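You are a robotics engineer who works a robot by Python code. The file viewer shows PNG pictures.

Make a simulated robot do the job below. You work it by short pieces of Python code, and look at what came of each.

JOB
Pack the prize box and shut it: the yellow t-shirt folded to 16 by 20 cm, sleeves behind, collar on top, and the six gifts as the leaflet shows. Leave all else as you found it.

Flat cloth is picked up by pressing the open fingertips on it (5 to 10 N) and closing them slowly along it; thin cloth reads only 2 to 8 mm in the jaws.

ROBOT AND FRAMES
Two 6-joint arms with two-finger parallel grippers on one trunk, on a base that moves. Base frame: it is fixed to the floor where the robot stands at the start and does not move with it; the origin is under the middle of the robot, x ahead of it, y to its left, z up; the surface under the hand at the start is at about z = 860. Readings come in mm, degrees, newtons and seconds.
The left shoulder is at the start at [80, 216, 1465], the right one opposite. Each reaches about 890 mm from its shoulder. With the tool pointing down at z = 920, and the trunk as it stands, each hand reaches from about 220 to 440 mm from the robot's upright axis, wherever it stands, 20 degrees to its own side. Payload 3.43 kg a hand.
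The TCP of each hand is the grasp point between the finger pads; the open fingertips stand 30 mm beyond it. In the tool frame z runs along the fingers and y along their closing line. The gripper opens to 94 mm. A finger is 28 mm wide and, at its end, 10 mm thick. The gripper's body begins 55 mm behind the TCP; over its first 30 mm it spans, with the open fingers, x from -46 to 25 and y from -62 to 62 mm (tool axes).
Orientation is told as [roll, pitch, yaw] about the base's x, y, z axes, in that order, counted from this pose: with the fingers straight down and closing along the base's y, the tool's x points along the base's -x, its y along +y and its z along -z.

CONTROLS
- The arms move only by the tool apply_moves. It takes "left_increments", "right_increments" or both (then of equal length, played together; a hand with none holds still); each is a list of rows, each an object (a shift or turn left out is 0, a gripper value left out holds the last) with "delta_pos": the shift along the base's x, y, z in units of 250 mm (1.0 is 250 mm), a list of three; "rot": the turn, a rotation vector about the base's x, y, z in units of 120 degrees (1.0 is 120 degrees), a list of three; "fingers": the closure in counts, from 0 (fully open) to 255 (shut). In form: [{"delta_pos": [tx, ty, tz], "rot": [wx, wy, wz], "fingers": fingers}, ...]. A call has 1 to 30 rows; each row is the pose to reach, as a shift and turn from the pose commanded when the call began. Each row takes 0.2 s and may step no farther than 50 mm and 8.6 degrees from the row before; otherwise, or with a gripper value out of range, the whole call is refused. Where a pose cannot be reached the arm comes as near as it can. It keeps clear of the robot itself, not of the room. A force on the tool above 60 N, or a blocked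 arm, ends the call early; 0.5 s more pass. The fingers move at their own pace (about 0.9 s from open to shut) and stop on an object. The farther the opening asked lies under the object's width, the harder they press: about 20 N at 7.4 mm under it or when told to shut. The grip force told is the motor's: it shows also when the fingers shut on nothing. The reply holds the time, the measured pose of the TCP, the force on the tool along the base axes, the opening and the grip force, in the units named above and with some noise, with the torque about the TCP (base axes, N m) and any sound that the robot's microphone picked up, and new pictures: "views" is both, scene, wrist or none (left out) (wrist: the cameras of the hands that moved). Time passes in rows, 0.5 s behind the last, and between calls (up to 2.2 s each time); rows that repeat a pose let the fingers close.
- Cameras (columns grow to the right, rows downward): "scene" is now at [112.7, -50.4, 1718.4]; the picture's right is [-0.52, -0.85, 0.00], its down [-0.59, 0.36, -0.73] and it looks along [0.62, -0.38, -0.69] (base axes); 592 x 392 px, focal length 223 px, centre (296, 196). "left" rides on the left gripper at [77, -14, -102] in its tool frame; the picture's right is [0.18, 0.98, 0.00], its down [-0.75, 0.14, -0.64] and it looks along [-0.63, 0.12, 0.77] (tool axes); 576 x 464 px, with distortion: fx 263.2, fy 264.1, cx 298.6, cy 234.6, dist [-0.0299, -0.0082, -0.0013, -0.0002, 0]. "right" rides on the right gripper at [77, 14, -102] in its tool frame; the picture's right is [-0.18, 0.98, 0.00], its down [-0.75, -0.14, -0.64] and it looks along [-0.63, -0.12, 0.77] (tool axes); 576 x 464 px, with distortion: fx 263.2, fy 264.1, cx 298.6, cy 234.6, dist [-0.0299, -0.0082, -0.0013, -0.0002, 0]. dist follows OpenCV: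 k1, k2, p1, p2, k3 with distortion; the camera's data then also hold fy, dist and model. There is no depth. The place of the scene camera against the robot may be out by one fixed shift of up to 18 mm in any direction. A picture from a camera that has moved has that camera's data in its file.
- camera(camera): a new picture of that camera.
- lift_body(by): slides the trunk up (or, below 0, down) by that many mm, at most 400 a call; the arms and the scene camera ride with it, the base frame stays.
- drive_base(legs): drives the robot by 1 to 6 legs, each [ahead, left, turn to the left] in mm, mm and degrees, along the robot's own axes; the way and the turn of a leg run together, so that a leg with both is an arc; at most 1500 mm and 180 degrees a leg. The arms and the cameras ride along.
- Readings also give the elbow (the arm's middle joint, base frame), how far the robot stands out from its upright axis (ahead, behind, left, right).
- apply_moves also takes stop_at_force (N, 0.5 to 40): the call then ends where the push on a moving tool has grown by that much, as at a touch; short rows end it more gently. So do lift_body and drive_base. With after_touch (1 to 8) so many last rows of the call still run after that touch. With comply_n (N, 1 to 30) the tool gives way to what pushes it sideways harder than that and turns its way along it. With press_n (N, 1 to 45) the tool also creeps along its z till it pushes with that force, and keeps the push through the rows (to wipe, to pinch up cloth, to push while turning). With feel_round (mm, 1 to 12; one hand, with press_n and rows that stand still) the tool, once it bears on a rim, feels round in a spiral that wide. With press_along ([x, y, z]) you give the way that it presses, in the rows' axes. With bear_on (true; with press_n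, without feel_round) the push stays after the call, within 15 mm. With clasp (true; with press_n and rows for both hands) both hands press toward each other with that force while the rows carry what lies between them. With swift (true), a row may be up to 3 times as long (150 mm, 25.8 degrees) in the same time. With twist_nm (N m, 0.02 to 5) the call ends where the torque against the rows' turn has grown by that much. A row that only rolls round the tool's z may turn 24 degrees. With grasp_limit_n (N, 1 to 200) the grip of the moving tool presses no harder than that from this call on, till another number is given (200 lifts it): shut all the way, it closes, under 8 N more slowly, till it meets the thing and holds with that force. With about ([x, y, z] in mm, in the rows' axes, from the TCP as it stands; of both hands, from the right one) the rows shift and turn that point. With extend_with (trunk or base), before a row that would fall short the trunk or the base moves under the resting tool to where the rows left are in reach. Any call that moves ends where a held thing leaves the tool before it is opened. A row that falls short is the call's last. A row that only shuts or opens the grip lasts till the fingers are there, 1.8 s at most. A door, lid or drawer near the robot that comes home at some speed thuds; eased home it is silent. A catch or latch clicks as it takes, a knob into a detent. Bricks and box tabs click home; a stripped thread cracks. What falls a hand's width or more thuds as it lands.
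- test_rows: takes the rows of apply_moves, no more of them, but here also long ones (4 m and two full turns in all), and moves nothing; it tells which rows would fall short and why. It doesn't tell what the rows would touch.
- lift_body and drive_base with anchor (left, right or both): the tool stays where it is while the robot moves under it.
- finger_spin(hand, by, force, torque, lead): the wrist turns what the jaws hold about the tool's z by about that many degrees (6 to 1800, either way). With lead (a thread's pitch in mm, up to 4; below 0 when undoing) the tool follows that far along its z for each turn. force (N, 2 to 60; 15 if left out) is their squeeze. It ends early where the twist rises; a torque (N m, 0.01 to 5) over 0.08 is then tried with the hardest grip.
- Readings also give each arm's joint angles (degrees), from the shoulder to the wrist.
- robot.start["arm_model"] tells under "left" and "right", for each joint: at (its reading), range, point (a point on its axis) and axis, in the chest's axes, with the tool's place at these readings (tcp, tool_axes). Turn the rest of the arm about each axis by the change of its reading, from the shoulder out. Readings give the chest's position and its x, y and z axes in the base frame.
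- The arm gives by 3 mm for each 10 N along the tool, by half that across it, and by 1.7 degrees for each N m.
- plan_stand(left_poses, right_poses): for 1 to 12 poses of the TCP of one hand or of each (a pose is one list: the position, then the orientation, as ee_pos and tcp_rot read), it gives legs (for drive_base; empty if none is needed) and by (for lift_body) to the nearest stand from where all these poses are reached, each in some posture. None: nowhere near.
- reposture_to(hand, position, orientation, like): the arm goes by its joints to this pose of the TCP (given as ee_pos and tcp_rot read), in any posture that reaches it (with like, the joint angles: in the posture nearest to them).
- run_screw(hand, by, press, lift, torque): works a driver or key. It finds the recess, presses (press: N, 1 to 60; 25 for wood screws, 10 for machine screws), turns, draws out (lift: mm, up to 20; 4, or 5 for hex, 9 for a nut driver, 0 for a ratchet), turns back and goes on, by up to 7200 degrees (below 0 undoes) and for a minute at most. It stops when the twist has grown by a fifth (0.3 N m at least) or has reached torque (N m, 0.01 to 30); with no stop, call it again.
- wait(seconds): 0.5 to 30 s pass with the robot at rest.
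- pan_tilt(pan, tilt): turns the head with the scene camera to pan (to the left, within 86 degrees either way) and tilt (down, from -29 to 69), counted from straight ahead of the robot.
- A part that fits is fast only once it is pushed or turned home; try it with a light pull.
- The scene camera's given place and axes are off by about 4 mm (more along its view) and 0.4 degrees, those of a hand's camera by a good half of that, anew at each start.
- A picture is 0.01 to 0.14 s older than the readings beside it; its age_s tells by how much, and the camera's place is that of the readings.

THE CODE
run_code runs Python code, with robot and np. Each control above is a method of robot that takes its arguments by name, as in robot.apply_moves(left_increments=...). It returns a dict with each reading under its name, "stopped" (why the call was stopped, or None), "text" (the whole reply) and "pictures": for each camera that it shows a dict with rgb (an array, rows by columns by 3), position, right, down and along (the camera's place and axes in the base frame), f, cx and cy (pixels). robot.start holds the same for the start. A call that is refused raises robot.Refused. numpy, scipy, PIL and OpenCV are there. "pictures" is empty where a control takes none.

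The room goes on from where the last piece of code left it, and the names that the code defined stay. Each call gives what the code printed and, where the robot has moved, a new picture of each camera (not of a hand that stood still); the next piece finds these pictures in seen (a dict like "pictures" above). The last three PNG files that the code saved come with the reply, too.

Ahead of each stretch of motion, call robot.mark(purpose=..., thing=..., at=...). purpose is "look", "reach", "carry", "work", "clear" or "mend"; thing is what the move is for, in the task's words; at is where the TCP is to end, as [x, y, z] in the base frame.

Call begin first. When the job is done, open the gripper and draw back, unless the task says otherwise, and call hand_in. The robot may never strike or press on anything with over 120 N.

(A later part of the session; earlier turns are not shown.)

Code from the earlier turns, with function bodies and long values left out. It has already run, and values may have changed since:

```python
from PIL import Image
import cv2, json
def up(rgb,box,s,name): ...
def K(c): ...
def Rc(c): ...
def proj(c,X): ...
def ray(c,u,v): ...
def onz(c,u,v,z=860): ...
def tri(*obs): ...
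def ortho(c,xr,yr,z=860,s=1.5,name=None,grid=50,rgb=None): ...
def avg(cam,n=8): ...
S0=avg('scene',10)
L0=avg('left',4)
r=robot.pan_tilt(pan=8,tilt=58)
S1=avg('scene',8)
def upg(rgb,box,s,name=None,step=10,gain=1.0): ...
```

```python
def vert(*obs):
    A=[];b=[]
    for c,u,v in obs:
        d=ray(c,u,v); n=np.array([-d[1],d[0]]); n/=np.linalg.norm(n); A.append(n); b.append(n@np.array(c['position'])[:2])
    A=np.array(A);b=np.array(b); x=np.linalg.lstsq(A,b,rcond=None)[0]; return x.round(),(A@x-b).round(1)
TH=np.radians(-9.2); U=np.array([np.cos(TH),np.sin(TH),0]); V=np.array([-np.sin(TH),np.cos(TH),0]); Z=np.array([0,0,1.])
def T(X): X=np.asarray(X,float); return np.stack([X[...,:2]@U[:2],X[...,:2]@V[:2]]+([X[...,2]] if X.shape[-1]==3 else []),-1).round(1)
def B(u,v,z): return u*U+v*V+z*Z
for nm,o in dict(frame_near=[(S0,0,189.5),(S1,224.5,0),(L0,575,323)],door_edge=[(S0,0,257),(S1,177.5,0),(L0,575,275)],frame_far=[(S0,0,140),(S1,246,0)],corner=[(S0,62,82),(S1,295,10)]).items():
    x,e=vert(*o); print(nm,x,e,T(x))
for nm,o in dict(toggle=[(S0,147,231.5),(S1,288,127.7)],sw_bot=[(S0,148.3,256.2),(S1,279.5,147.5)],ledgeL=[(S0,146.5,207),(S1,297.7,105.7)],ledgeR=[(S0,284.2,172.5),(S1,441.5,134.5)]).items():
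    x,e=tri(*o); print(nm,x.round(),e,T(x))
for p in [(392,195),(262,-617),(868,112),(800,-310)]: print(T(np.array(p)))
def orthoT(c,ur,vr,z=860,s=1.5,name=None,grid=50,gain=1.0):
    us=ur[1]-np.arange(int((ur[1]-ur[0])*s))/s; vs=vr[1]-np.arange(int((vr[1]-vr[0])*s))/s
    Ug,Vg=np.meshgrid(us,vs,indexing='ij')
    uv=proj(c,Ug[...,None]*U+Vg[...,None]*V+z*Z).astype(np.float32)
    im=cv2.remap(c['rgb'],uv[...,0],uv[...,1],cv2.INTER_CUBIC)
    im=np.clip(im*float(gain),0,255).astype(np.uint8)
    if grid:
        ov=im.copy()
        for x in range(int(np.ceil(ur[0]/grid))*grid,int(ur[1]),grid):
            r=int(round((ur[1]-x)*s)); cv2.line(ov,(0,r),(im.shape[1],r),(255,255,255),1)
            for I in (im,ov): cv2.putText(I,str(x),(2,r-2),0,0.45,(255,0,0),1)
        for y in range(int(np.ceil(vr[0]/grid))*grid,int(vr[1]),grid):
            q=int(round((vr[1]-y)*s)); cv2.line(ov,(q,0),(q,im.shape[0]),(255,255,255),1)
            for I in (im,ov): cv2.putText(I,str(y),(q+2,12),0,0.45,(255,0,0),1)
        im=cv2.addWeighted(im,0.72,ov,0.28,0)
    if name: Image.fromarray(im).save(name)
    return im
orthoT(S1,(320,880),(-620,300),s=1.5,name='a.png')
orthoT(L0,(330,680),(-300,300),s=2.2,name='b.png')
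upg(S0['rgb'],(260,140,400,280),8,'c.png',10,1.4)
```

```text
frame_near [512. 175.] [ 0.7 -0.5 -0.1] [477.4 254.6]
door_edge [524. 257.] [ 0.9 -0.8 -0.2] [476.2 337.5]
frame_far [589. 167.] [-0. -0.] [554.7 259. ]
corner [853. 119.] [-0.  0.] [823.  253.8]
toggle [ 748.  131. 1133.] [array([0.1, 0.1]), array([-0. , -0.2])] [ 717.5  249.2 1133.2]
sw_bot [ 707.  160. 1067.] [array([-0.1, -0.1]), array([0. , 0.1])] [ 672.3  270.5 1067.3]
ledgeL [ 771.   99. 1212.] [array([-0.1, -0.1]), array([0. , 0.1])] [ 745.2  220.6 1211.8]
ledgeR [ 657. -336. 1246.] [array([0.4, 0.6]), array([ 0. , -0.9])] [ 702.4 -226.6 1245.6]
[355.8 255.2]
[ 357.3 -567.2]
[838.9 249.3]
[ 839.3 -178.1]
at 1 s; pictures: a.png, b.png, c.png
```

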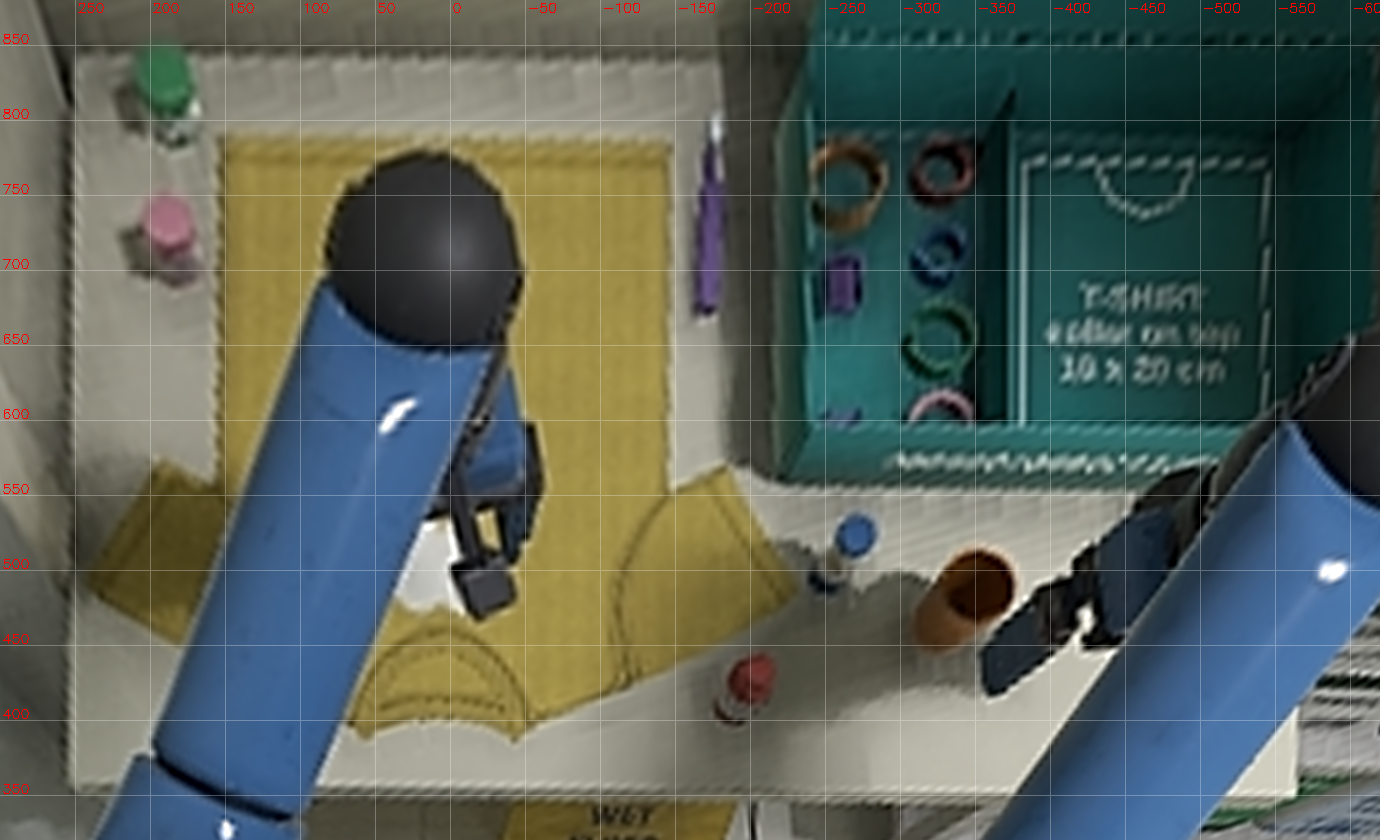

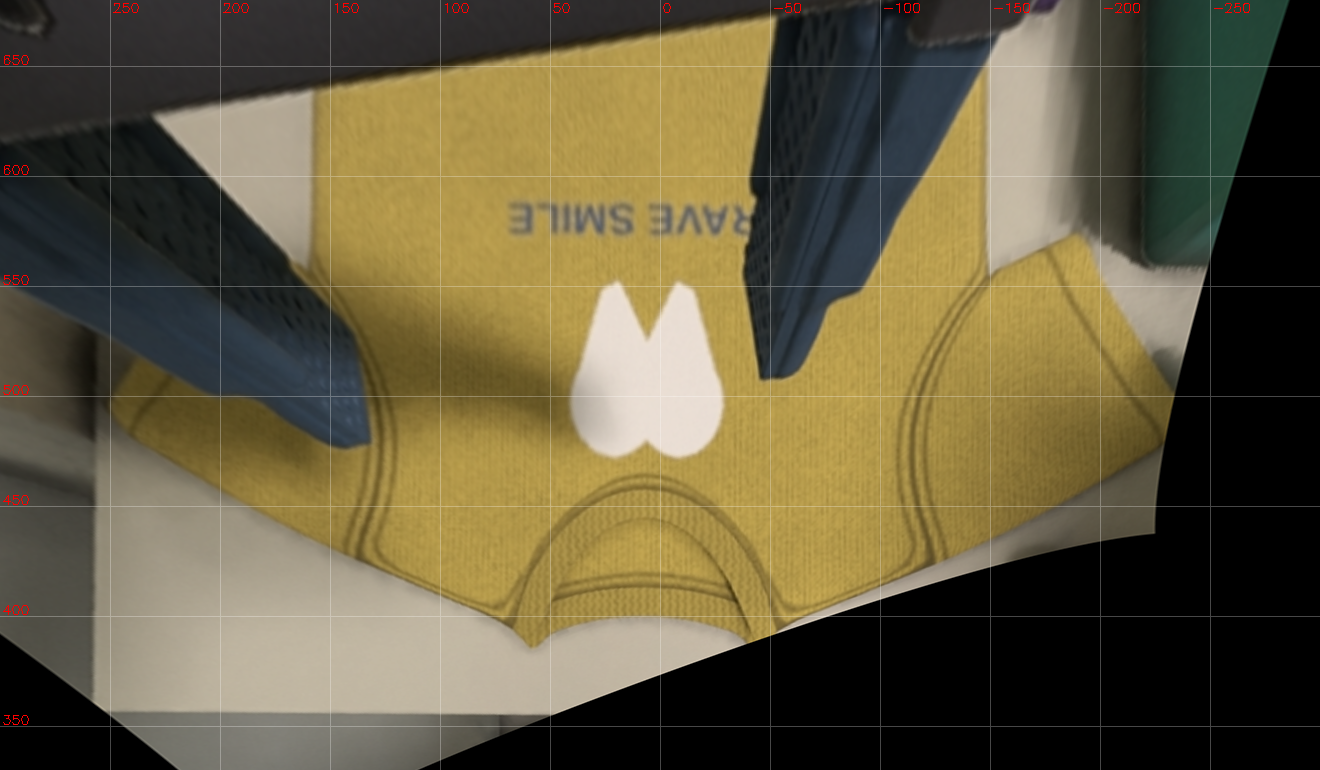

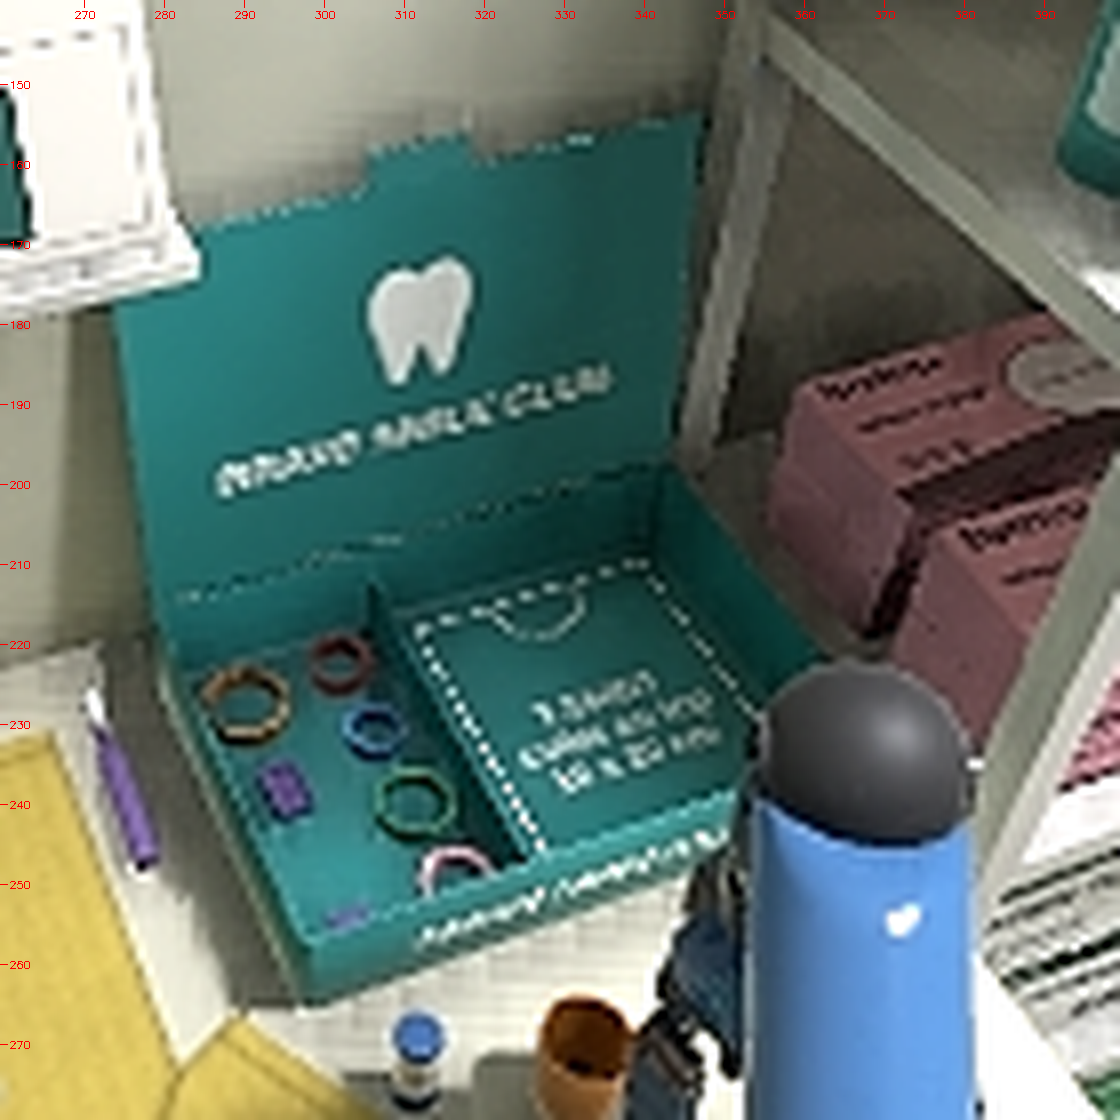

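```python
import time
from scipy.spatial.transform import Rotation as Rot
AM=robot.start['arm_model']
R0t=np.diag([-1.,1,-1])
def rv(a): return Rot.from_rotvec(a).as_matrix()
def Rx(d): return rv(np.radians(d)*np.array([1.,0,0]))
def Ry(d): return rv(np.radians(d)*np.array([0,1.,0]))
def Rz(d): return rv(np.radians(d)*np.array([0,0,1.]))
def rpy2R(r): return Rot.from_euler('xyz',r,degrees=True).as_matrix()@R0t
def R2rpy(R): return Rot.from_matrix(R@R0t.T).as_euler('xyz',degrees=True)
RT=Rz(-9.2)   # table frame -> base frame
def fk(h,q):
    m=AM[h]; R=np.eye(3); t=np.zeros(3); pts=[]
    for i in range(7):
        p=np.array(m['point'][i]); pts.append(R@p+t)
        a=np.array(m['axis'][i])
        if np.linalg.norm(a)>0:
            Ri=rv(a/np.linalg.norm(a)*np.radians(q[i]-m['at'][i])); t=R@(p-Ri@p)+t; R=R@Ri
    return R@np.array(m['tcp'])+t, R@np.array(m['tool_axes']).T, pts
for h in AM:
    p,R,pts=fk(h,[0]*7); print(h,p.round(1),R.round(2),np.round(pts,1))
    for j in (0,1,3,4,5,6):
        q=[0]*7;q[j]=10; p2,R2,_=fk(h,q); print(j,Rot.from_matrix(R2@R.T).as_rotvec(degrees=True).round(1))
```

```text
left [  79.9  215.6 -884.7] [[-1. -0.  0.]
 [-0.  1. -0.]
 [-0. -0. -1.]] [[ 7.970e+01  2.158e+02  1.021e+02]
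 [ 7.980e+01  2.158e+02  2.000e-01]
 [ 7.970e+01  2.158e+02 -1.085e+02]
 [ 1.168e+02  2.157e+02 -3.622e+02]
 [ 7.980e+01  2.158e+02 -4.638e+02]
 [ 7.980e+01  2.157e+02 -6.797e+02]
 [ 7.990e+01  2.157e+02 -7.497e+02]]
0 [-0.  0. 10.]
1 [  0. -10.   0.]
3 [  0. -10.   0.]
4 [-0.  0. 10.]
5 [ -0. -10.   0.]
6 [-0.  0. 10.]
right [  79.8 -215.6 -884.8] [[-1.  0.  0.]
 [ 0.  1. -0.]
 [-0. -0. -1.]] [[ 7.970e+01 -2.155e+02  1.021e+02]
 [ 7.980e+01 -2.155e+02  2.000e-01]
 [ 7.980e+01 -2.155e+02 -1.085e+02]
 [ 1.168e+02 -2.155e+02 -3.622e+02]
 [ 7.980e+01 -2.155e+02 -4.638e+02]
 [ 7.980e+01 -2.155e+02 -6.798e+02]
 [ 7.980e+01 -2.156e+02 -7.498e+02]]
0 [  0.  -0. -10.]
1 [ -0. -10.   0.]
3 [ -0. -10.   0.]
4 [  0.  -0. -10.]
5 [ -0. -10.   0.]
6 [  0.  -0. -10.]
at 1 s; pictures: none, as the robot has not moved
```

```python
SG={'left':1,'right':-1}
E1=np.array([37.,0,-362.3]); E2=np.array([-37.,0,-317.5]); L1=np.linalg.norm(E1); L2=np.linalg.norm(E2)
o1=np.degrees(np.arctan2(37,362.3)); o2=np.degrees(np.arctan2(37,317.5))
def ik(h,p,R,st,prev=None):
    # p,R and stand (u,v,heading,zchest) all in the table frame
    s=SG[h]; Rb=Rz(st[2]); c=np.array([st[0],st[1],st[3]])
    pl=Rb.T@(np.asarray(p,float)-c); Rl=Rb.T@R
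    S=np.array([79.8,215.7*s,0]); W=pl-205*Rl[:,2]; d=W-S; hh=np.hypot(d[0],d[1]); D=np.linalg.norm(d)
    az=np.degrees(np.arctan2(d[1],d[0]))
    Dc=np.clip(D,60,L1+L2-0.01)
    a=np.degrees(np.arccos((L1**2+Dc**2-L2**2)/(2*L1*Dc))); g=np.degrees(np.arccos((L1**2+L2**2-Dc**2)/(2*L1*L2)))
    q2=np.degrees(np.arctan2(hh,-d[2]))-a-o1; q4=180-g+o1+o2
    Rf=Rz(az)@Ry(-q2-q4); M=Rf.T@Rl@R0t.T
    b=np.degrees(np.arccos(np.clip(M[2,2],-1,1))); a5=np.degrees(np.arctan2(M[1,2],M[0,2])); a7=np.degrees(np.arctan2(M[2,1],-M[2,0]))
    w=lambda x:(x+180)%360-180
    sols=[np.array([s*az,q2,0,q4,s*a5,-b,s*a7]),np.array([s*az,q2,0,q4,s*w(a5+180),b,s*w(a7+180)])]
    q=sols[0] if prev is None else min(sols,key=lambda x:np.abs(x-prev).sum())
    rg=np.array(AM[h]['range']); idx=[0,1,3,4,5,6]
    mg=min(np.minimum(q-rg[:,0],rg[:,1]-q)[idx].min(),(L1+L2-D)/2)
    El=S+Rz(az)@Ry(-q2)@E1; F0=El+Rf@np.array([-37,0,-40.])
    f=lambda x:Rb@x+c
    return dict(q=q,mg=mg,S=f(S),E=f(El),F=f(F0),W=f(W),p=np.asarray(p,float),R=R,h=h,D=D)
def spheres(k):
    L=[]
    for t in np.linspace(0,1,6): L.append([*(k['S']*(1-t)+k['E']*t),58-8*t])
    for t in np.linspace(0,1,7): L.append([*(k['F']*(1-t)+k['W']*t),42])
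    cy=-14 if k['h']=='left' else 14
    for x,y,z,r in [(0,0,-165,40),(0,0,-125,42),(-10,28,-90,38),(-10,-28,-90,38),(-10,35,-70,30),(-10,-35,-70,30),(82,cy,-110,26),(50,cy,-115,15),(0,0,-35,20),(0,0,0,18)]:
        L.append([*(k['p']+k['R']@np.array([x,y,z])),r])
    return np.array(L)
BOXES={'wallL':[(477,255,0),(900,400,2500)],'door':[(-600,337,0),(477,400,2500)],'back':[(840,-1500,0),(900,400,2500)],
 'ledge':[(745,-245,1200),(840,230,1260)],'leaf':[(770,-245,1260),(840,230,1400)],'leaf2':[(795,-245,1400),(840,230,1650)],
 'switch':[(670,235,1060),(760,260,1190)],'shelf':[(480,-1500,0),(840,-572,1700)],'lid':[(785,-556,860),(840,-218,1175)],'table':[(357,-567,820),(840,255,860)]}
def boxd(sp,lo,hi):
    d=np.maximum(np.maximum(np.array(lo)-sp[:,:3],sp[:,:3]-np.array(hi)),0); return np.linalg.norm(d,axis=1)-sp[:,3]
def clear(kl,kr,st,skip=()):
    out={}; sp={k['h']:spheres(k) for k in (kl,kr) if k is not None}
    for h,s in sp.items():
        for n,(lo,hi) in BOXES.items():
            if n in skip: continue
            out[h[0]+'-'+n]=boxd(s[:-2] if n=='table' else s,lo,hi).min()
        sl=s.copy(); sl[:,:3]=(s[:,:3]-[st[0],st[1],st[3]])@Rz(st[2])
        out[h[0]+'-chest']=boxd(sl[5:],(-150,-130,-330),(150,130,330)).min()
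    if len(sp)==2:
        a,b=sp['left'],sp['right']; out['arms']=(np.linalg.norm(a[:,None,:3]-b[None,:,:3],axis=2)-a[:,None,3]-b[None,:,3]).min()
    return out
def O(yaw=0,out=0,side=0):
    # table-frame tool orientation: yaw about own axis, then fingers tilted away (out>0), then fingers tilted to the left (side>0)
    return Rx(side)@Ry(-out)@Rz(yaw)@R0t
st0=(*T(np.array([1.5,-2.3])),9.2,1464.4)
for h in SG:
    k=ik(h,T(np.array(robot.start[h+'_ee_pos'])),RT.T@rpy2R(robot.start[h+'_tcp_rot']),st0); print(k['q'].round(1),(RT@k['E']).round())
def show(pl,Rl,pr,Rr,st,n=3):
    kl=ik('left',pl,Rl,st) if pl is not None else None; kr=ik('right',pr,Rr,st) if pr is not None else None; c=clear(kl,kr,st)
    print(*[f"{k['h'][0]} {k['q'][[0,1,3,4,5,6]].round()} mg {k['mg']:.0f} D {k['D']:.0f}|" for k in (kl,kr) if k is not None],[(a,round(b)) for a,b in sorted(c.items(),key=lambda x:x[1])[:n]])
for st in [(100,-40,-15,1465),(120,-40,0,1465),(100,-80,-20,1465)]:
    print(st)
    show((761,-74,887),O(0,20),(421,-74,890),O(0,10),st)
    show((700,-160,1195),O(0,35),(360,-160,1195),O(0,25,30),(*st[:3],1505))
    show((761,120,892),O(0,20),(421,120,892),O(0,30),st)
```

```text
[ -35.    18.3    0.    91.5    0.  -109.8   35. ] [ 203.  128. 1132.]
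[ 3.830e+01 -1.800e+00  0.000e+00  1.172e+02  1.000e-01 -1.152e+02
 -3.830e+01] [ 101. -234. 1101.]
(100, -40, -15, 1465)
l [-11.  27.  55. -10. -64.  29.] mg 23 D 638| r [-51.  -4.  99.  -6. -87.  36.] mg 28 D 497| [('r-chest', 20), ('arms', 52), ('l-back', 61)]
l [ -26.   26.  102.  -23. -100.   32.] mg 15 D 487| r [ -21.  -21.  157.   25. -104.   26.] mg -10 D 214| [('r-chest', -5), ('l-ledge', 27), ('l-chest', 53)]
l [ 12.  17.  71.  -1. -69.   4.] mg 44 D 596| r [-78.  14.  74. -28. -75.  68.] mg 29 D 589| [('r-chest', -36), ('arms', -7), ('l-back', 61)]
(120, -40, 0, 1465)
l [-27.  39.  34. -11. -55.  32.] mg 6 D 672| r [-44. -15. 109.  -7. -87.  44.] mg 28 D 455| [('r-chest', 14), ('l-back', 61), ('l-table', 66)]
l [-41.  32.  91. -22. -95.  33.] mg 20 D 528| r [ -2. -41. 165.  26. -95.  18.] mg -18 D 166| [('r-chest', -16), ('l-ledge', 27), ('l-chest', 48)]
l [ -6.  24.  61.  -2. -65.   7.] mg 30 D 624| r [-72.   6.  83. -29. -81.  75.] mg 34 D 558| [('r-chest', -21), ('arms', 14), ('l-back', 61)]
(100, -80, -20, 1465)
l [ -1.  20.  66.  -8. -68.  23.] mg 37 D 610| r [-60.   2.  92.  -6. -87.  40.] mg 28 D 525| [('r-chest', 2), ('arms', 26), ('l-back', 61)]
l [ -17.   20.  112.  -21. -102.   27.] mg 13 D 444| r [ -38.  -15.  153.   18. -102.   35.] mg -6 D 235| [('r-chest', -16), ('l-ledge', 27), ('l-chest', 40)]
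l [ 23.  14.  75.   1. -70.  -3.] mg 45 D 584| r [-83.  22.  61. -28. -71.  70.] mg 24 D 623| [('r-chest', -50), ('arms', -13), ('l-back', 61)]
at 1 s; pictures: none, as the robot has not moved
```

```python
from scipy.optimize import minimize
def clear(kl,kr,st,skip=()):
    out={}; sp={k['h']:spheres(k) for k in (kl,kr) if k is not None}
    for h,s in sp.items():
        for n,(lo,hi) in BOXES.items():
            if n in skip: continue
            out[h[0]+'-'+n]=boxd(s[:-2] if n=='table' else s,lo,hi).min()
        sl=s.copy(); sl[:,:3]=(s[:,:3]-[st[0],st[1],st[3]])@Rz(st[2])
        out[h[0]+'-chest']=boxd(sl[4:],(-150,-110,-330),(110,110,330)).min()-15
    if len(sp)==2:
        a,b=sp['left'],sp['right']; out['arms']=(np.linalg.norm(a[:,None,:3]-b[None,:,:3],axis=2)-a[:,None,3]-b[None,:,3]).min()
    return out
KEY=[(761,-74,887),(735,-90,1040),(710,-160,1195),(740,0,1040),(761,125,892)]
def cost(x,far,yaws,pr=False):
    st=(x[0]*5,x[1]*5,x[2],1400+x[3]*5); J=0
    J+=max(0,st[3]-1500)**2+max(0,st[0]-150)**2+max(0,st[1]+5)**2
    for i,(u,v,z) in enumerate(KEY):
        fo,fs,no,ns=x[4+4*i:8+4*i]
        if i==0: fs=ns=0
        wt=0.1 if i in(0,4) else 0.02
        J+=wt*(fo**2+no**2)+0.02*(fs**2+ns**2)
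        if i==4: J+=0.1*(max(0,fs+10)**2+max(0,ns+10)**2)
        near='right' if far=='left' else 'left'
        ks={far:ik(far,(u,v,z),O(yaws[0],fo,fs),st),near:ik(near,(u-340,v,z),O(yaws[1],no,ns),st)}
        c=clear(ks['left'],ks['right'],st)
        J+=sum(max(0,35-b)**2 for b in c.values())+sum(5*max(0,10-k['mg'])**2 for k in ks.values())
        if pr: print(np.round([fo,fs,no,ns]),end=' '); show(ks['left']['p'],ks['left']['R'],ks['right']['p'],ks['right']['R'],st)
    if pr: print('stand',np.round(st),J)
    return J
t=time.time()
for far,s0 in (('left',[10,-2,-5,15]),('right',[20,-25,15,15])):
    x0=np.array(s0+[20,0,10,0]*5,float)
    r=minimize(cost,x0,args=(far,(0,0)),method='L-BFGS-B',options=dict(maxiter=40,eps=0.05))
    print(far,time.time()-t); cost(r.x,far,(0,0),True)
```

```text
left 4.38616681098938
[33.  0. 37.  0.] l [ -8.  37.  38. -20. -47.  37.] mg 8 D 667| r [-49.  -6.  98. -20. -60.  35.] mg 49 D 505| [('r-chest', 27), ('l-table', 48), ('r-table', 59)]
[25. -0. 17. 37.] l [ -9.  35.  72. -12. -85.  27.] mg 30 D 595| r [-24.  -3. 121.  33. -94.  20.] mg 21 D 399| [('r-chest', 33), ('l-ledge', 35), ('arms', 73)]
[25. -3. 25. 58.] l [ -16.   47.   80.  -12. -104.   30.] mg 11 D 568| r [  -1.    0.  139.   62. -105.   33.] mg 8 D 312| [('l-ledge', 17), ('r-chest', 38), ('l-leaf', 50)]
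[ 31. -15.  17.  64.] l [  4.  24.  88.   4. -78.  20.] mg 37 D 541| r [-29.  -4. 110.  57. -72.  19.] mg 37 D 453| [('r-chest', 35), ('l-ledge', 47), ('arms', 72)]
[ 11.   0. -21.  28.] l [ 14.  39.  42.  -1. -70.   6.] mg 11 D 661| r [-49.  37.  39.  35. -84.  18.] mg 9 D 666| [('r-chest', 34), ('r-table', 39), ('arms', 47)]
stand [  16.   -2.  -19. 1442.] 1154.181078566537
right 9.21425199508667
[ 2.  0. 31.  0.] l [-48. -14. 102.  -1. -57.   3.] mg 45 D 487| r [ 10.  23.  63.  -1. -85.  36.] mg 30 D 619| [('l-chest', 32), ('r-back', 33), ('l-table', 62)]
[ 24.   7.  18. -41.] l [ -26.   -8.  119.   45. -100.   -0.] mg 15 D 413| r [  6.   7. 109. -10. -94.  39.] mg 21 D 455| [('l-chest', 33), ('r-ledge', 34), ('r-chest', 51)]
[ 47.  -0.   8. -76.] l [ -27.   -3.  125.   84. -106.   28.] mg 9 D 383| r [   0.    3.  138.  -33. -102.   27.] mg 9 D 315| [('r-ledge', 17), ('l-chest', 33), ('r-chest', 40)]
[ 28.  -0.  18. -15.] l [ -24.   -4.  123.   21. -105.  -11.] mg 10 D 392| r [ -6.  19.  93. -22. -93.  47.] mg 22 D 524| [('l-chest', 36), ('r-ledge', 38), ('r-chest', 63)]
[ 20.  21.   3. -12.] l [-13.  12.  79.  12. -95. -32.] mg 20 D 572| r [ -6.  35.  39.  -5. -46.  58.] mg 9 D 666| [('l-chest', 35), ('r-table', 54), ('l-wallL', 60)]
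stand [ 151. -271.   46. 1472.] 843.3445077004244
at 1 s; pictures: none, as the robot has not moved
```

```python
last=robot.start
def pose(h,r=None):
    r=r or last
    return RT.T@np.array(r[h+'_ee_pos'],float), RT.T@rpy2R(r[h+'_tcp_rot'])
def stand(r=None):
    r=r or last
    c=RT.T@np.array(r['chest position']); ax=np.array(r['chest axes'])
    return (c[0],c[1],r['robot x, y, heading'][2]+9.2,c[2])
def row(p0,R0_,p,R,f=None):
    d={'delta_pos':[float(x) for x in RT@(np.asarray(p,float)-p0)/250],'rot':[float(x) for x in RT@Rot.from_matrix(R@R0_.T).as_rotvec(degrees=True)/120]}
    if f is not None: d['fingers']=int(round(f))
    return d
def remap(p,R,st):
    s0=stand(); M=Rz(s0[2]-st[2]); return M@(np.asarray(p,float)-[st[0],st[1],st[3]])+[s0[0],s0[1],s0[3]], M@R
def probe(st,left=None,right=None):
    kw={}
    for h,L in (('left',left),('right',right)):
        if L: kw[h+'_increments']=[row(*pose(h),*remap(p,R,st)) for p,R in L]
    return robot.test_rows(**kw)
for st in [(50,-25,-8,1470),(50,-25,0,1470),(90,-25,0,1470)]:
    Lp=[((761,-74,887),O(0,28)),((735,-100,1030),O(0,28)),((715,-165,1145),O(0,28)),((740,0,1030),O(0,25)),((761,112,892),O(0,20))]
    Rp=[((421,-74,887),O(0,15)),((395,-100,1030),O(0,18,25)),((375,-165,1145),O(0,20,50)),((400,0,1030),O(0,15,30)),((421,112,892),O(0,10,5))]
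    print(st)
    for a,b in zip(Lp,Rp): show(*a,*b,st)
    print(probe(st,Lp,Rp)['text'])
```

```text
(50, -25, -8, 1470)
l [-18.  48.  13. -20. -38.  40.] mg -5 D 693| r [-41.  -5.  98.  -8. -80.  34.] mg 35 D 501| [('r-chest', 33), ('l-table', 60), ('l-back', 61)]
l [-22.  34.  66. -14. -76.  31.] mg 36 D 612| r [-24. -16. 130.  17. -89.  24.] mg 17 D 358| [('r-chest', 28), ('l-ledge', 49), ('arms', 69)]
l [-29.  42.  73. -16. -92.  33.] mg 23 D 591| r [   9.  -16.  142.   55. -105.   18.] mg 5 D 295| [('l-ledge', 24), ('r-chest', 31), ('l-leaf', 56)]
l [-12.  29.  75.  -8. -81.  19.] mg 34 D 584| r [-39.  -8. 122.  16. -85.  38.] mg 25 D 395| [('r-chest', 14), ('arms', 31), ('l-ledge', 37)]
l [  1.  34.  43.  -3. -57.   8.] mg 12 D 660| r [-58.  15.  75.  -5. -80.  51.] mg 35 D 585| [('r-chest', -37), ('arms', -2), ('l-back', 61)]
left hand would fall short: row 1 (row 1: the arm is stretched; short by 13.0 mm and 1.0 degrees; another posture of the arm reaches the last pose; with extend_with the robot looks for a place from which the rows are in reach)
right hand would fall short: row 5 (row 5: the arm would meet the other arm; short by 38.0 mm and 5.0 degrees; no clear posture reaches the last pose from here; it does with the base 0.0 mm ahead and 200.0 to the left; it does with the tool turned by [29.0, 4.0, 5.0] degrees about the base axes; with extend_with the robot looks for a place from which the rows are in reach)
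(50, -25, 0, 1470)
l [-26.  50.  13. -19. -39.  39.] mg -18 D 720| r [-35. -10. 103.  -9. -80.  36.] mg 35 D 482| [('r-chest', 39), ('l-table', 60), ('l-back', 61)]
l [-30.  41.  53. -14. -70.  32.] mg 22 D 641| r [-16. -21. 134.  18. -87.  23.] mg 13 D 337| [('r-chest', 38), ('l-ledge', 49), ('arms', 77)]
l [-36.  48.  62. -16. -87.  34.] mg 28 D 622| r [  22.  -21.  145.   57. -108.   14.] mg 2 D 276| [('r-chest', 9), ('l-ledge', 24), ('l-leaf', 56)]
l [-20.  35.  65.  -9. -77.  20.] mg 36 D 612| r [-33. -13. 127.  15. -84.  40.] mg 20 D 373| [('r-chest', 16), ('l-ledge', 37), ('arms', 42)]
l [ -8.  50.  13.  -4. -43.  10.] mg -1 D 685| r [-53.  11.  81.  -5. -82.  53.] mg 33 D 565| [('r-chest', -22), ('arms', 59), ('l-back', 61)]
left hand would fall short: row 1, 2 (row 1: the arm is stretched; short by 47.0 mm and 5.0 degrees; another posture of the arm reaches the last pose; with extend_with the robot looks for a place from which the rows are in reach)
(90, -25, 0, 1470)
l [-28.  48.  13. -21. -38.  42.] mg -3 D 690| r [-40. -15. 107. -10. -81.  41.] mg 34 D 464| [('r-chest', 32), ('l-table', 60), ('l-back', 61)]
l [-32.  34.  67. -15. -77.  32.] mg 37 D 610| r [-20. -28. 138.  16. -84.  26.] mg 9 D 315| [('r-chest', 35), ('l-ledge', 49), ('l-chest', 62)]
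l [-38.  42.  73. -17. -92.  34.] mg 23 D 591| r [  28.  -28.  150.   58. -111.    9.] mg -3 D 253| [('r-chest', -22), ('l-ledge', 24), ('l-leaf', 56)]
l [-22.  28.  77.  -9. -82.  21.] mg 33 D 579| r [-39. -19. 131.  13. -82.  44.] mg 16 D 352| [('r-chest', 7), ('arms', 37), ('l-ledge', 37)]
l [ -9.  32.  47.  -3. -59.  10.] mg 15 D 653| r [-57.   7.  86.  -6. -83.  58.] mg 32 D 548| [('r-chest', -17), ('arms', -2), ('l-back', 61)]
left hand would fall short: row 1 (row 1: the arm is stretched; short by 8.0 mm and 1.0 degrees; another posture of the arm reaches the last pose; with extend_with the robot looks for a place from which the rows are in reach)
right hand would fall short: row 3, 4, 5 (row 3: joint 3 at its end (1 is at the shoulder); short by 57.0 mm and 10.0 degrees; no clear posture reaches the last pose from here; it does with the base 0.0 mm ahead and 200.0 to the left; it does with the tool turned by [21.0, 21.0, 5.0] degrees about the base axes; with extend_with the robot looks for a place from which the rows are in reach)
at 1 s; pictures: scene
```

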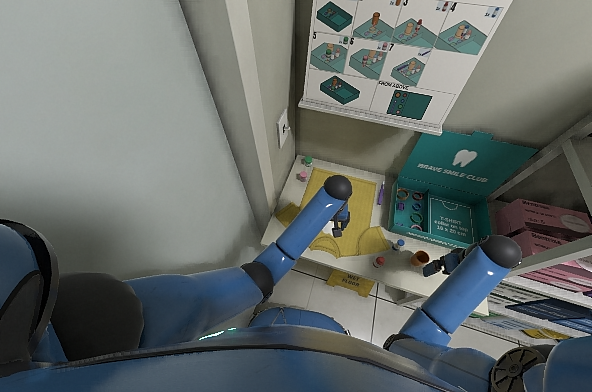

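```python
def clear(kl,kr,st,skip=()):
    out={}; sp={k['h']:spheres(k) for k in (kl,kr) if k is not None}
    for h,s in sp.items():
        for n,(lo,hi) in BOXES.items():
            if n in skip: continue
            out[h[0]+'-'+n]=boxd(s[:-2] if n=='table' else s,lo,hi).min()
        sl=s.copy(); sl[:,:3]=(s[:,:3]-[st[0],st[1],st[3]])@Rz(st[2])
        out[h[0]+'-chest']=boxd(sl[4:],(-150,-100,-330),(100,100,330)).min()+25
    if len(sp)==2:
        a,b=sp['left'],sp['right']; out['arms']=(np.linalg.norm(a[:,None,:3]-b[None,:,:3],axis=2)-a[:,None,3]-b[None,:,3]).min()
    return out
KEY=[(757,-74,887),(735,-120,1040),(715,-200,1185),(740,-40,1040),(757,122,892)]
def cost(x,far,hr,pr=False):
    st=(x[0]*5,x[1]*5,x[2],1400+x[3]*5); J=0
    J+=max(0,st[3]-1500)**2+max(0,st[0]-130)**2+max(0,st[1]+15)**2+10*max(0,hr[0]-st[2])**2+10*max(0,st[2]-hr[1])**2
    for i,(u,v,z) in enumerate(KEY):
        fo,fs,no,ns=x[4+4*i:8+4*i]
        if i==0: fs=ns=0
        wt=0.1 if i in(0,4) else 0.02
        J+=wt*(fo**2+no**2)+0.02*(fs**2+ns**2)+max(0,fo-35)**2
        if i==4: J+=0.2*(max(0,fs+10)**2+max(0,ns+10)**2)
        near='right' if far=='left' else 'left'
        ks={far:ik(far,(u,v,z),O(0,fo,fs),st),near:ik(near,(u-332,v,z),O(0,no,ns),st)}
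        c=clear(ks['left'],ks['right'],st)
        J+=sum(max(0,30-b)**2 for b in c.values())+sum(5*max(0,8-k['mg'])**2 for k in ks.values())
        if pr: print(np.round([fo,fs,no,ns]),end=' '); show(ks['left']['p'],ks['left']['R'],ks['right']['p'],ks['right']['R'],st)
    if pr: print('stand',np.round(st),J)
    return J
for far,s0,hr in (('left',[10,-4,-5,15],(-10,10)),('right',[20,-25,9,15],(0,10)),('right',[20,-25,15,15],(0,25)),('right',[20,-35,30,15],(0,38))):
    x0=np.array(s0+[20,0,10,0]*5,float)
    r=minimize(cost,x0,args=(far,hr),method='L-BFGS-B',options=dict(maxiter=60,eps=0.05))
    print(far); cost(r.x,far,hr,True)
```

```text
left
[36.  0.  9.  0.] l [-11.  31.  36. -23. -36.  39.] mg 7 D 669| r [-49.   4.  83.  -5. -79.  37.] mg 36 D 560| [('arms', 30), ('l-table', 43), ('r-chest', 53)]
[22.  0. 12.  1.] l [-15.  30.  70. -10. -81.  27.] mg 34 D 600| r [ -45.   -3.  118.   -6. -105.   30.] mg 10 D 416| [('l-ledge', 30), ('arms', 33), ('r-chest', 59)]
[21. -0. 27.  2.] l [ -23.   41.   78.  -13. -101.   31.] mg 14 D 574| r [ -37.   -6.  149.  -10. -117.   18.] mg -2 D 259| [('l-ledge', 16), ('l-leaf', 41), ('l-lid', 55)]
[ 24. -13.  15.  14.] l [ -2.  22.  82.   6. -77.  18.] mg 38 D 562| r [-50.  -1. 114.   2. -93.  40.] mg 22 D 433| [('arms', 29), ('l-ledge', 33), ('r-chest', 53)]
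[10. -3.  5. -2.] l [ 14.  38.  31.   4. -59.  -2.] mg 4 D 675| r [-66.  35.  37.  -6. -71.  55.] mg 8 D 668| [('arms', 28), ('r-chest', 30), ('l-back', 51)]
stand [  60.  -66.  -13. 1505.] 1066.3338050358775
right
[1. 0. 1. 0.] l [ -53.   -1.  105.   -1. -103.   43.] mg 12 D 472| r [-10.  33.  58.  -0. -89.  20.] mg 26 D 632| [('arms', 30), ('r-back', 37), ('l-chest', 57)]
[ 21.  17.   7. -25.] l [ -53.   -3.  132.   14. -107.   51.] mg 8 D 345| r [ -1.  17. 106.  12. -98.  19.] mg 17 D 468| [('r-ledge', 31), ('l-chest', 38), ('arms', 42)]
[ 34.  48.  -3. -50.] l [ -52.   11.  137.   39. -107.   67.] mg 8 D 320| r [ 20.  16. 125.  45. -99.  31.] mg 16 D 381| [('r-ledge', 16), ('arms', 28), ('l-chest', 32)]
[24. -0. 22. -9.] l [ -56.  -10.  141.  -10. -109.   43.] mg 6 D 302| r [-18.  23.  97. -11. -99.  24.] mg 16 D 506| [('r-ledge', 30), ('l-chest', 32), ('arms', 37)]
[ 22.   2.   1. -11.] l [ -10.  -16.  119.   12. -102.    2.] mg 13 D 410| r [-31.  43.  37. -15. -63.  46.] mg 8 D 669| [('l-wallL', 60), ('l-table', 64), ('r-back', 65)]
stand [ 126.  -66.   10. 1414.] 470.970299904903
right
[1. 0. 0. 0.] l [ -54.    0.  101.   -0. -101.   29.] mg 14 D 489| r [ -0.  26.  67.  -0. -92.  25.] mg 23 D 609| [('r-back', 36), ('arms', 53), ('l-chest', 60)]
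[ 22.   6.  12. -20.] l [ -56.   -3.  131.   10. -107.   38.] mg 8 D 352| r [   2.   12.  112.   -3. -102.   22.] mg 13 D 442| [('r-ledge', 30), ('l-chest', 31), ('arms', 45)]
[ 34.  32.   6. -49.] l [ -55.    8.  139.   39. -107.   58.] mg 8 D 309| r [  25.   11.  137.   27. -107.   28.] mg 8 D 320| [('r-ledge', 16), ('arms', 29), ('l-chest', 34)]
[24. -0. 20. -7.] l [ -52.   -9.  137.   -3. -107.   27.] mg 8 D 320| r [ -10.   19.  102.  -14. -101.   30.] mg 14 D 485| [('r-ledge', 30), ('l-chest', 39), ('arms', 60)]
[ 18.  -0.   0. -10.] l [ -14.   -6.  108.   11. -104.   -8.] mg 11 D 460| r [-21.  42.  37. -14. -67.  50.] mg 8 D 669| [('l-wallL', 61), ('r-back', 63), ('l-table', 65)]
stand [ 130. -131.   25. 1426.] 398.8358226192312
right
[-2.  0. -1.  0.] l [-56.   5.  93.   0. -99.  18.] mg 16 D 522| r [ 12.  22.  70.   1. -93.  26.] mg 22 D 601| [('r-back', 33), ('l-chest', 41), ('arms', 60)]
[ 22.   1.  14. -14.] l [ -60.    0.  125.    8. -107.   27.] mg 8 D 380| r [  11.    8.  115.   -9. -103.   23.] mg 12 D 430| [('r-ledge', 29), ('l-chest', 30), ('arms', 39)]
[ 31.  37.  15. -45.] l [ -60.    7.  138.   35. -107.   50.] mg 8 D 315| r [  41.    7.  139.   34. -107.   30.] mg 8 D 308| [('r-ledge', 16), ('l-chest', 29), ('arms', 30)]
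[23. -0. 19. -3.] l [ -53.   -3.  130.   -2. -107.   15.] mg 8 D 359| r [   1.   15.  106.  -14. -101.   32.] mg 14 D 469| [('r-ledge', 29), ('l-chest', 38), ('arms', 64)]
[ 14.  -2.  -1. -11.] l [ -21.    5.   94.   10. -102.  -15.] mg 13 D 519| r [-10.  41.  37. -12. -71.  51.] mg 8 D 668| [('r-back', 57), ('l-wallL', 60), ('r-wallL', 64)]
stand [ 128. -171.   38. 1440.] 372.83465070654984
at 1 s; pictures: none, as the robot has not moved
```

```python
from scipy.optimize import least_squares
from scipy.ndimage import map_coordinates, gaussian_filter
def gray(c,s=0.7): return gaussian_filter(c['rgb'].astype(float).mean(2),s)
def rays(c,uv):
    d=np.c_[(uv[:,0]-c['cx'])/c['f'],(uv[:,1]-c['cy'])/c['f'],np.ones(len(uv))]@Rc(c); return d
def samp(g,uv): return map_coordinates(g,[uv[:,1],uv[:,0]],order=1,mode='nearest')
def poly(pts,shape=(392,592)):
    m=np.zeros(shape,np.uint8); cv2.fillPoly(m,[np.array(pts,np.int32)],1); v,u=np.nonzero(m); return np.c_[u,v].astype(float)
def camrot(c,w):
    c=dict(c); M=rv(np.radians(w))@Rc(c); c['right'],c['down'],c['along']=M; return c
uvL=poly([(316,4),(505,4),(440,122),(308,94)])
uvT=np.r_[poly([(398,198),(476,200),(470,236),(398,222)]),poly([(345,232),(420,228),(432,268),(372,270),(330,252)]),poly([(296,156),(312,160),(306,185),(292,182)])]
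def res(x,s):
    a,b=camrot(S1,x[2:5]),camrot(S0,x[2:5]); g1,g0=gray(S1,s),gray(S0,s); out=[]
    o=np.array(a['position']); d=rays(a,uvL); n=U-x[1]*Z; t=(x[0]-x[1]*1250-o@n)/(d@n); X=o+d*t[:,None]
    r=samp(g0,proj(b,X)); q=samp(g1,uvL); out.append(r/r.mean()-q/q.mean())
    d=rays(a,uvT); t=(862-o[2])/d[:,2]; X=o+d*t[:,None]; r=samp(g0,proj(b,X)); q=samp(g1,uvT); out.append((r/r.mean()-q/q.mean())*0.5)
    return np.concatenate(out+[x[2:5]*0.1])
x=np.array([760,0.2,0,0,0.])
for s in (2,1,0.7):
    x=least_squares(res,x,args=(s,),x_scale=[10,.05,.2,.2,.2],diff_step=None,loss='soft_l1',f_scale=0.1).x; print(x.round(3))
def onplane(c,u,v,x):
    c=camrot(c,x[2:5]); o=np.array(c['position']); d=ray(c,u,v); n=U-x[1]*Z; return T(o+d*(x[0]-x[1]*1250-o@n)/(d@n))
for nm,p in dict(tl=(94.5,89),tr=(268.5,71),bl=(147,197),br=(281,166),ledgeL=(146.5,207),ledgeR=(284.2,172.5)).items(): print(nm,onplane(S0,*p,x))
def rect(c,x,s=2.5):
    c=camrot(c,x[2:5]); vs=np.arange(260,-280,-1/s); zs=np.arange(1580,1170,-1/s); Zg,Vg=np.meshgrid(zs,vs,indexing='ij')
    X=(x[0]+x[1]*(Zg-1250))[...,None]*U+Vg[...,None]*V+Zg[...,None]*Z; uv=proj(c,X).astype(np.float32)
    return cv2.remap(c['rgb'],uv[...,0],uv[...,1],cv2.INTER_LANCZOS4)
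a,b=rect(S0,x),rect(S1,x)
Image.fromarray(a).save('a.png'); Image.fromarray(b).save('b.png')
```

```text
[7.362e+02 2.590e-01 1.200e-01 1.810e-01 3.930e-01]
[7.35259e+02 2.64000e-01 9.90000e-02 1.20000e-01 3.27000e-01]
[7.33866e+02 2.68000e-01 1.10000e-01 1.01000e-01 3.12000e-01]
tl [ 810.8  202.  1537.3]
tr [ 810.4 -224.4 1536.2]
bl [ 734.6  202.7 1252.6]
br [ 734.6 -223.1 1252.8]
ledgeL [ 726.4  216.1 1222.2]
ledgeR [ 727.6 -231.6 1226.6]
at 1 s; pictures: a.png, b.png
```

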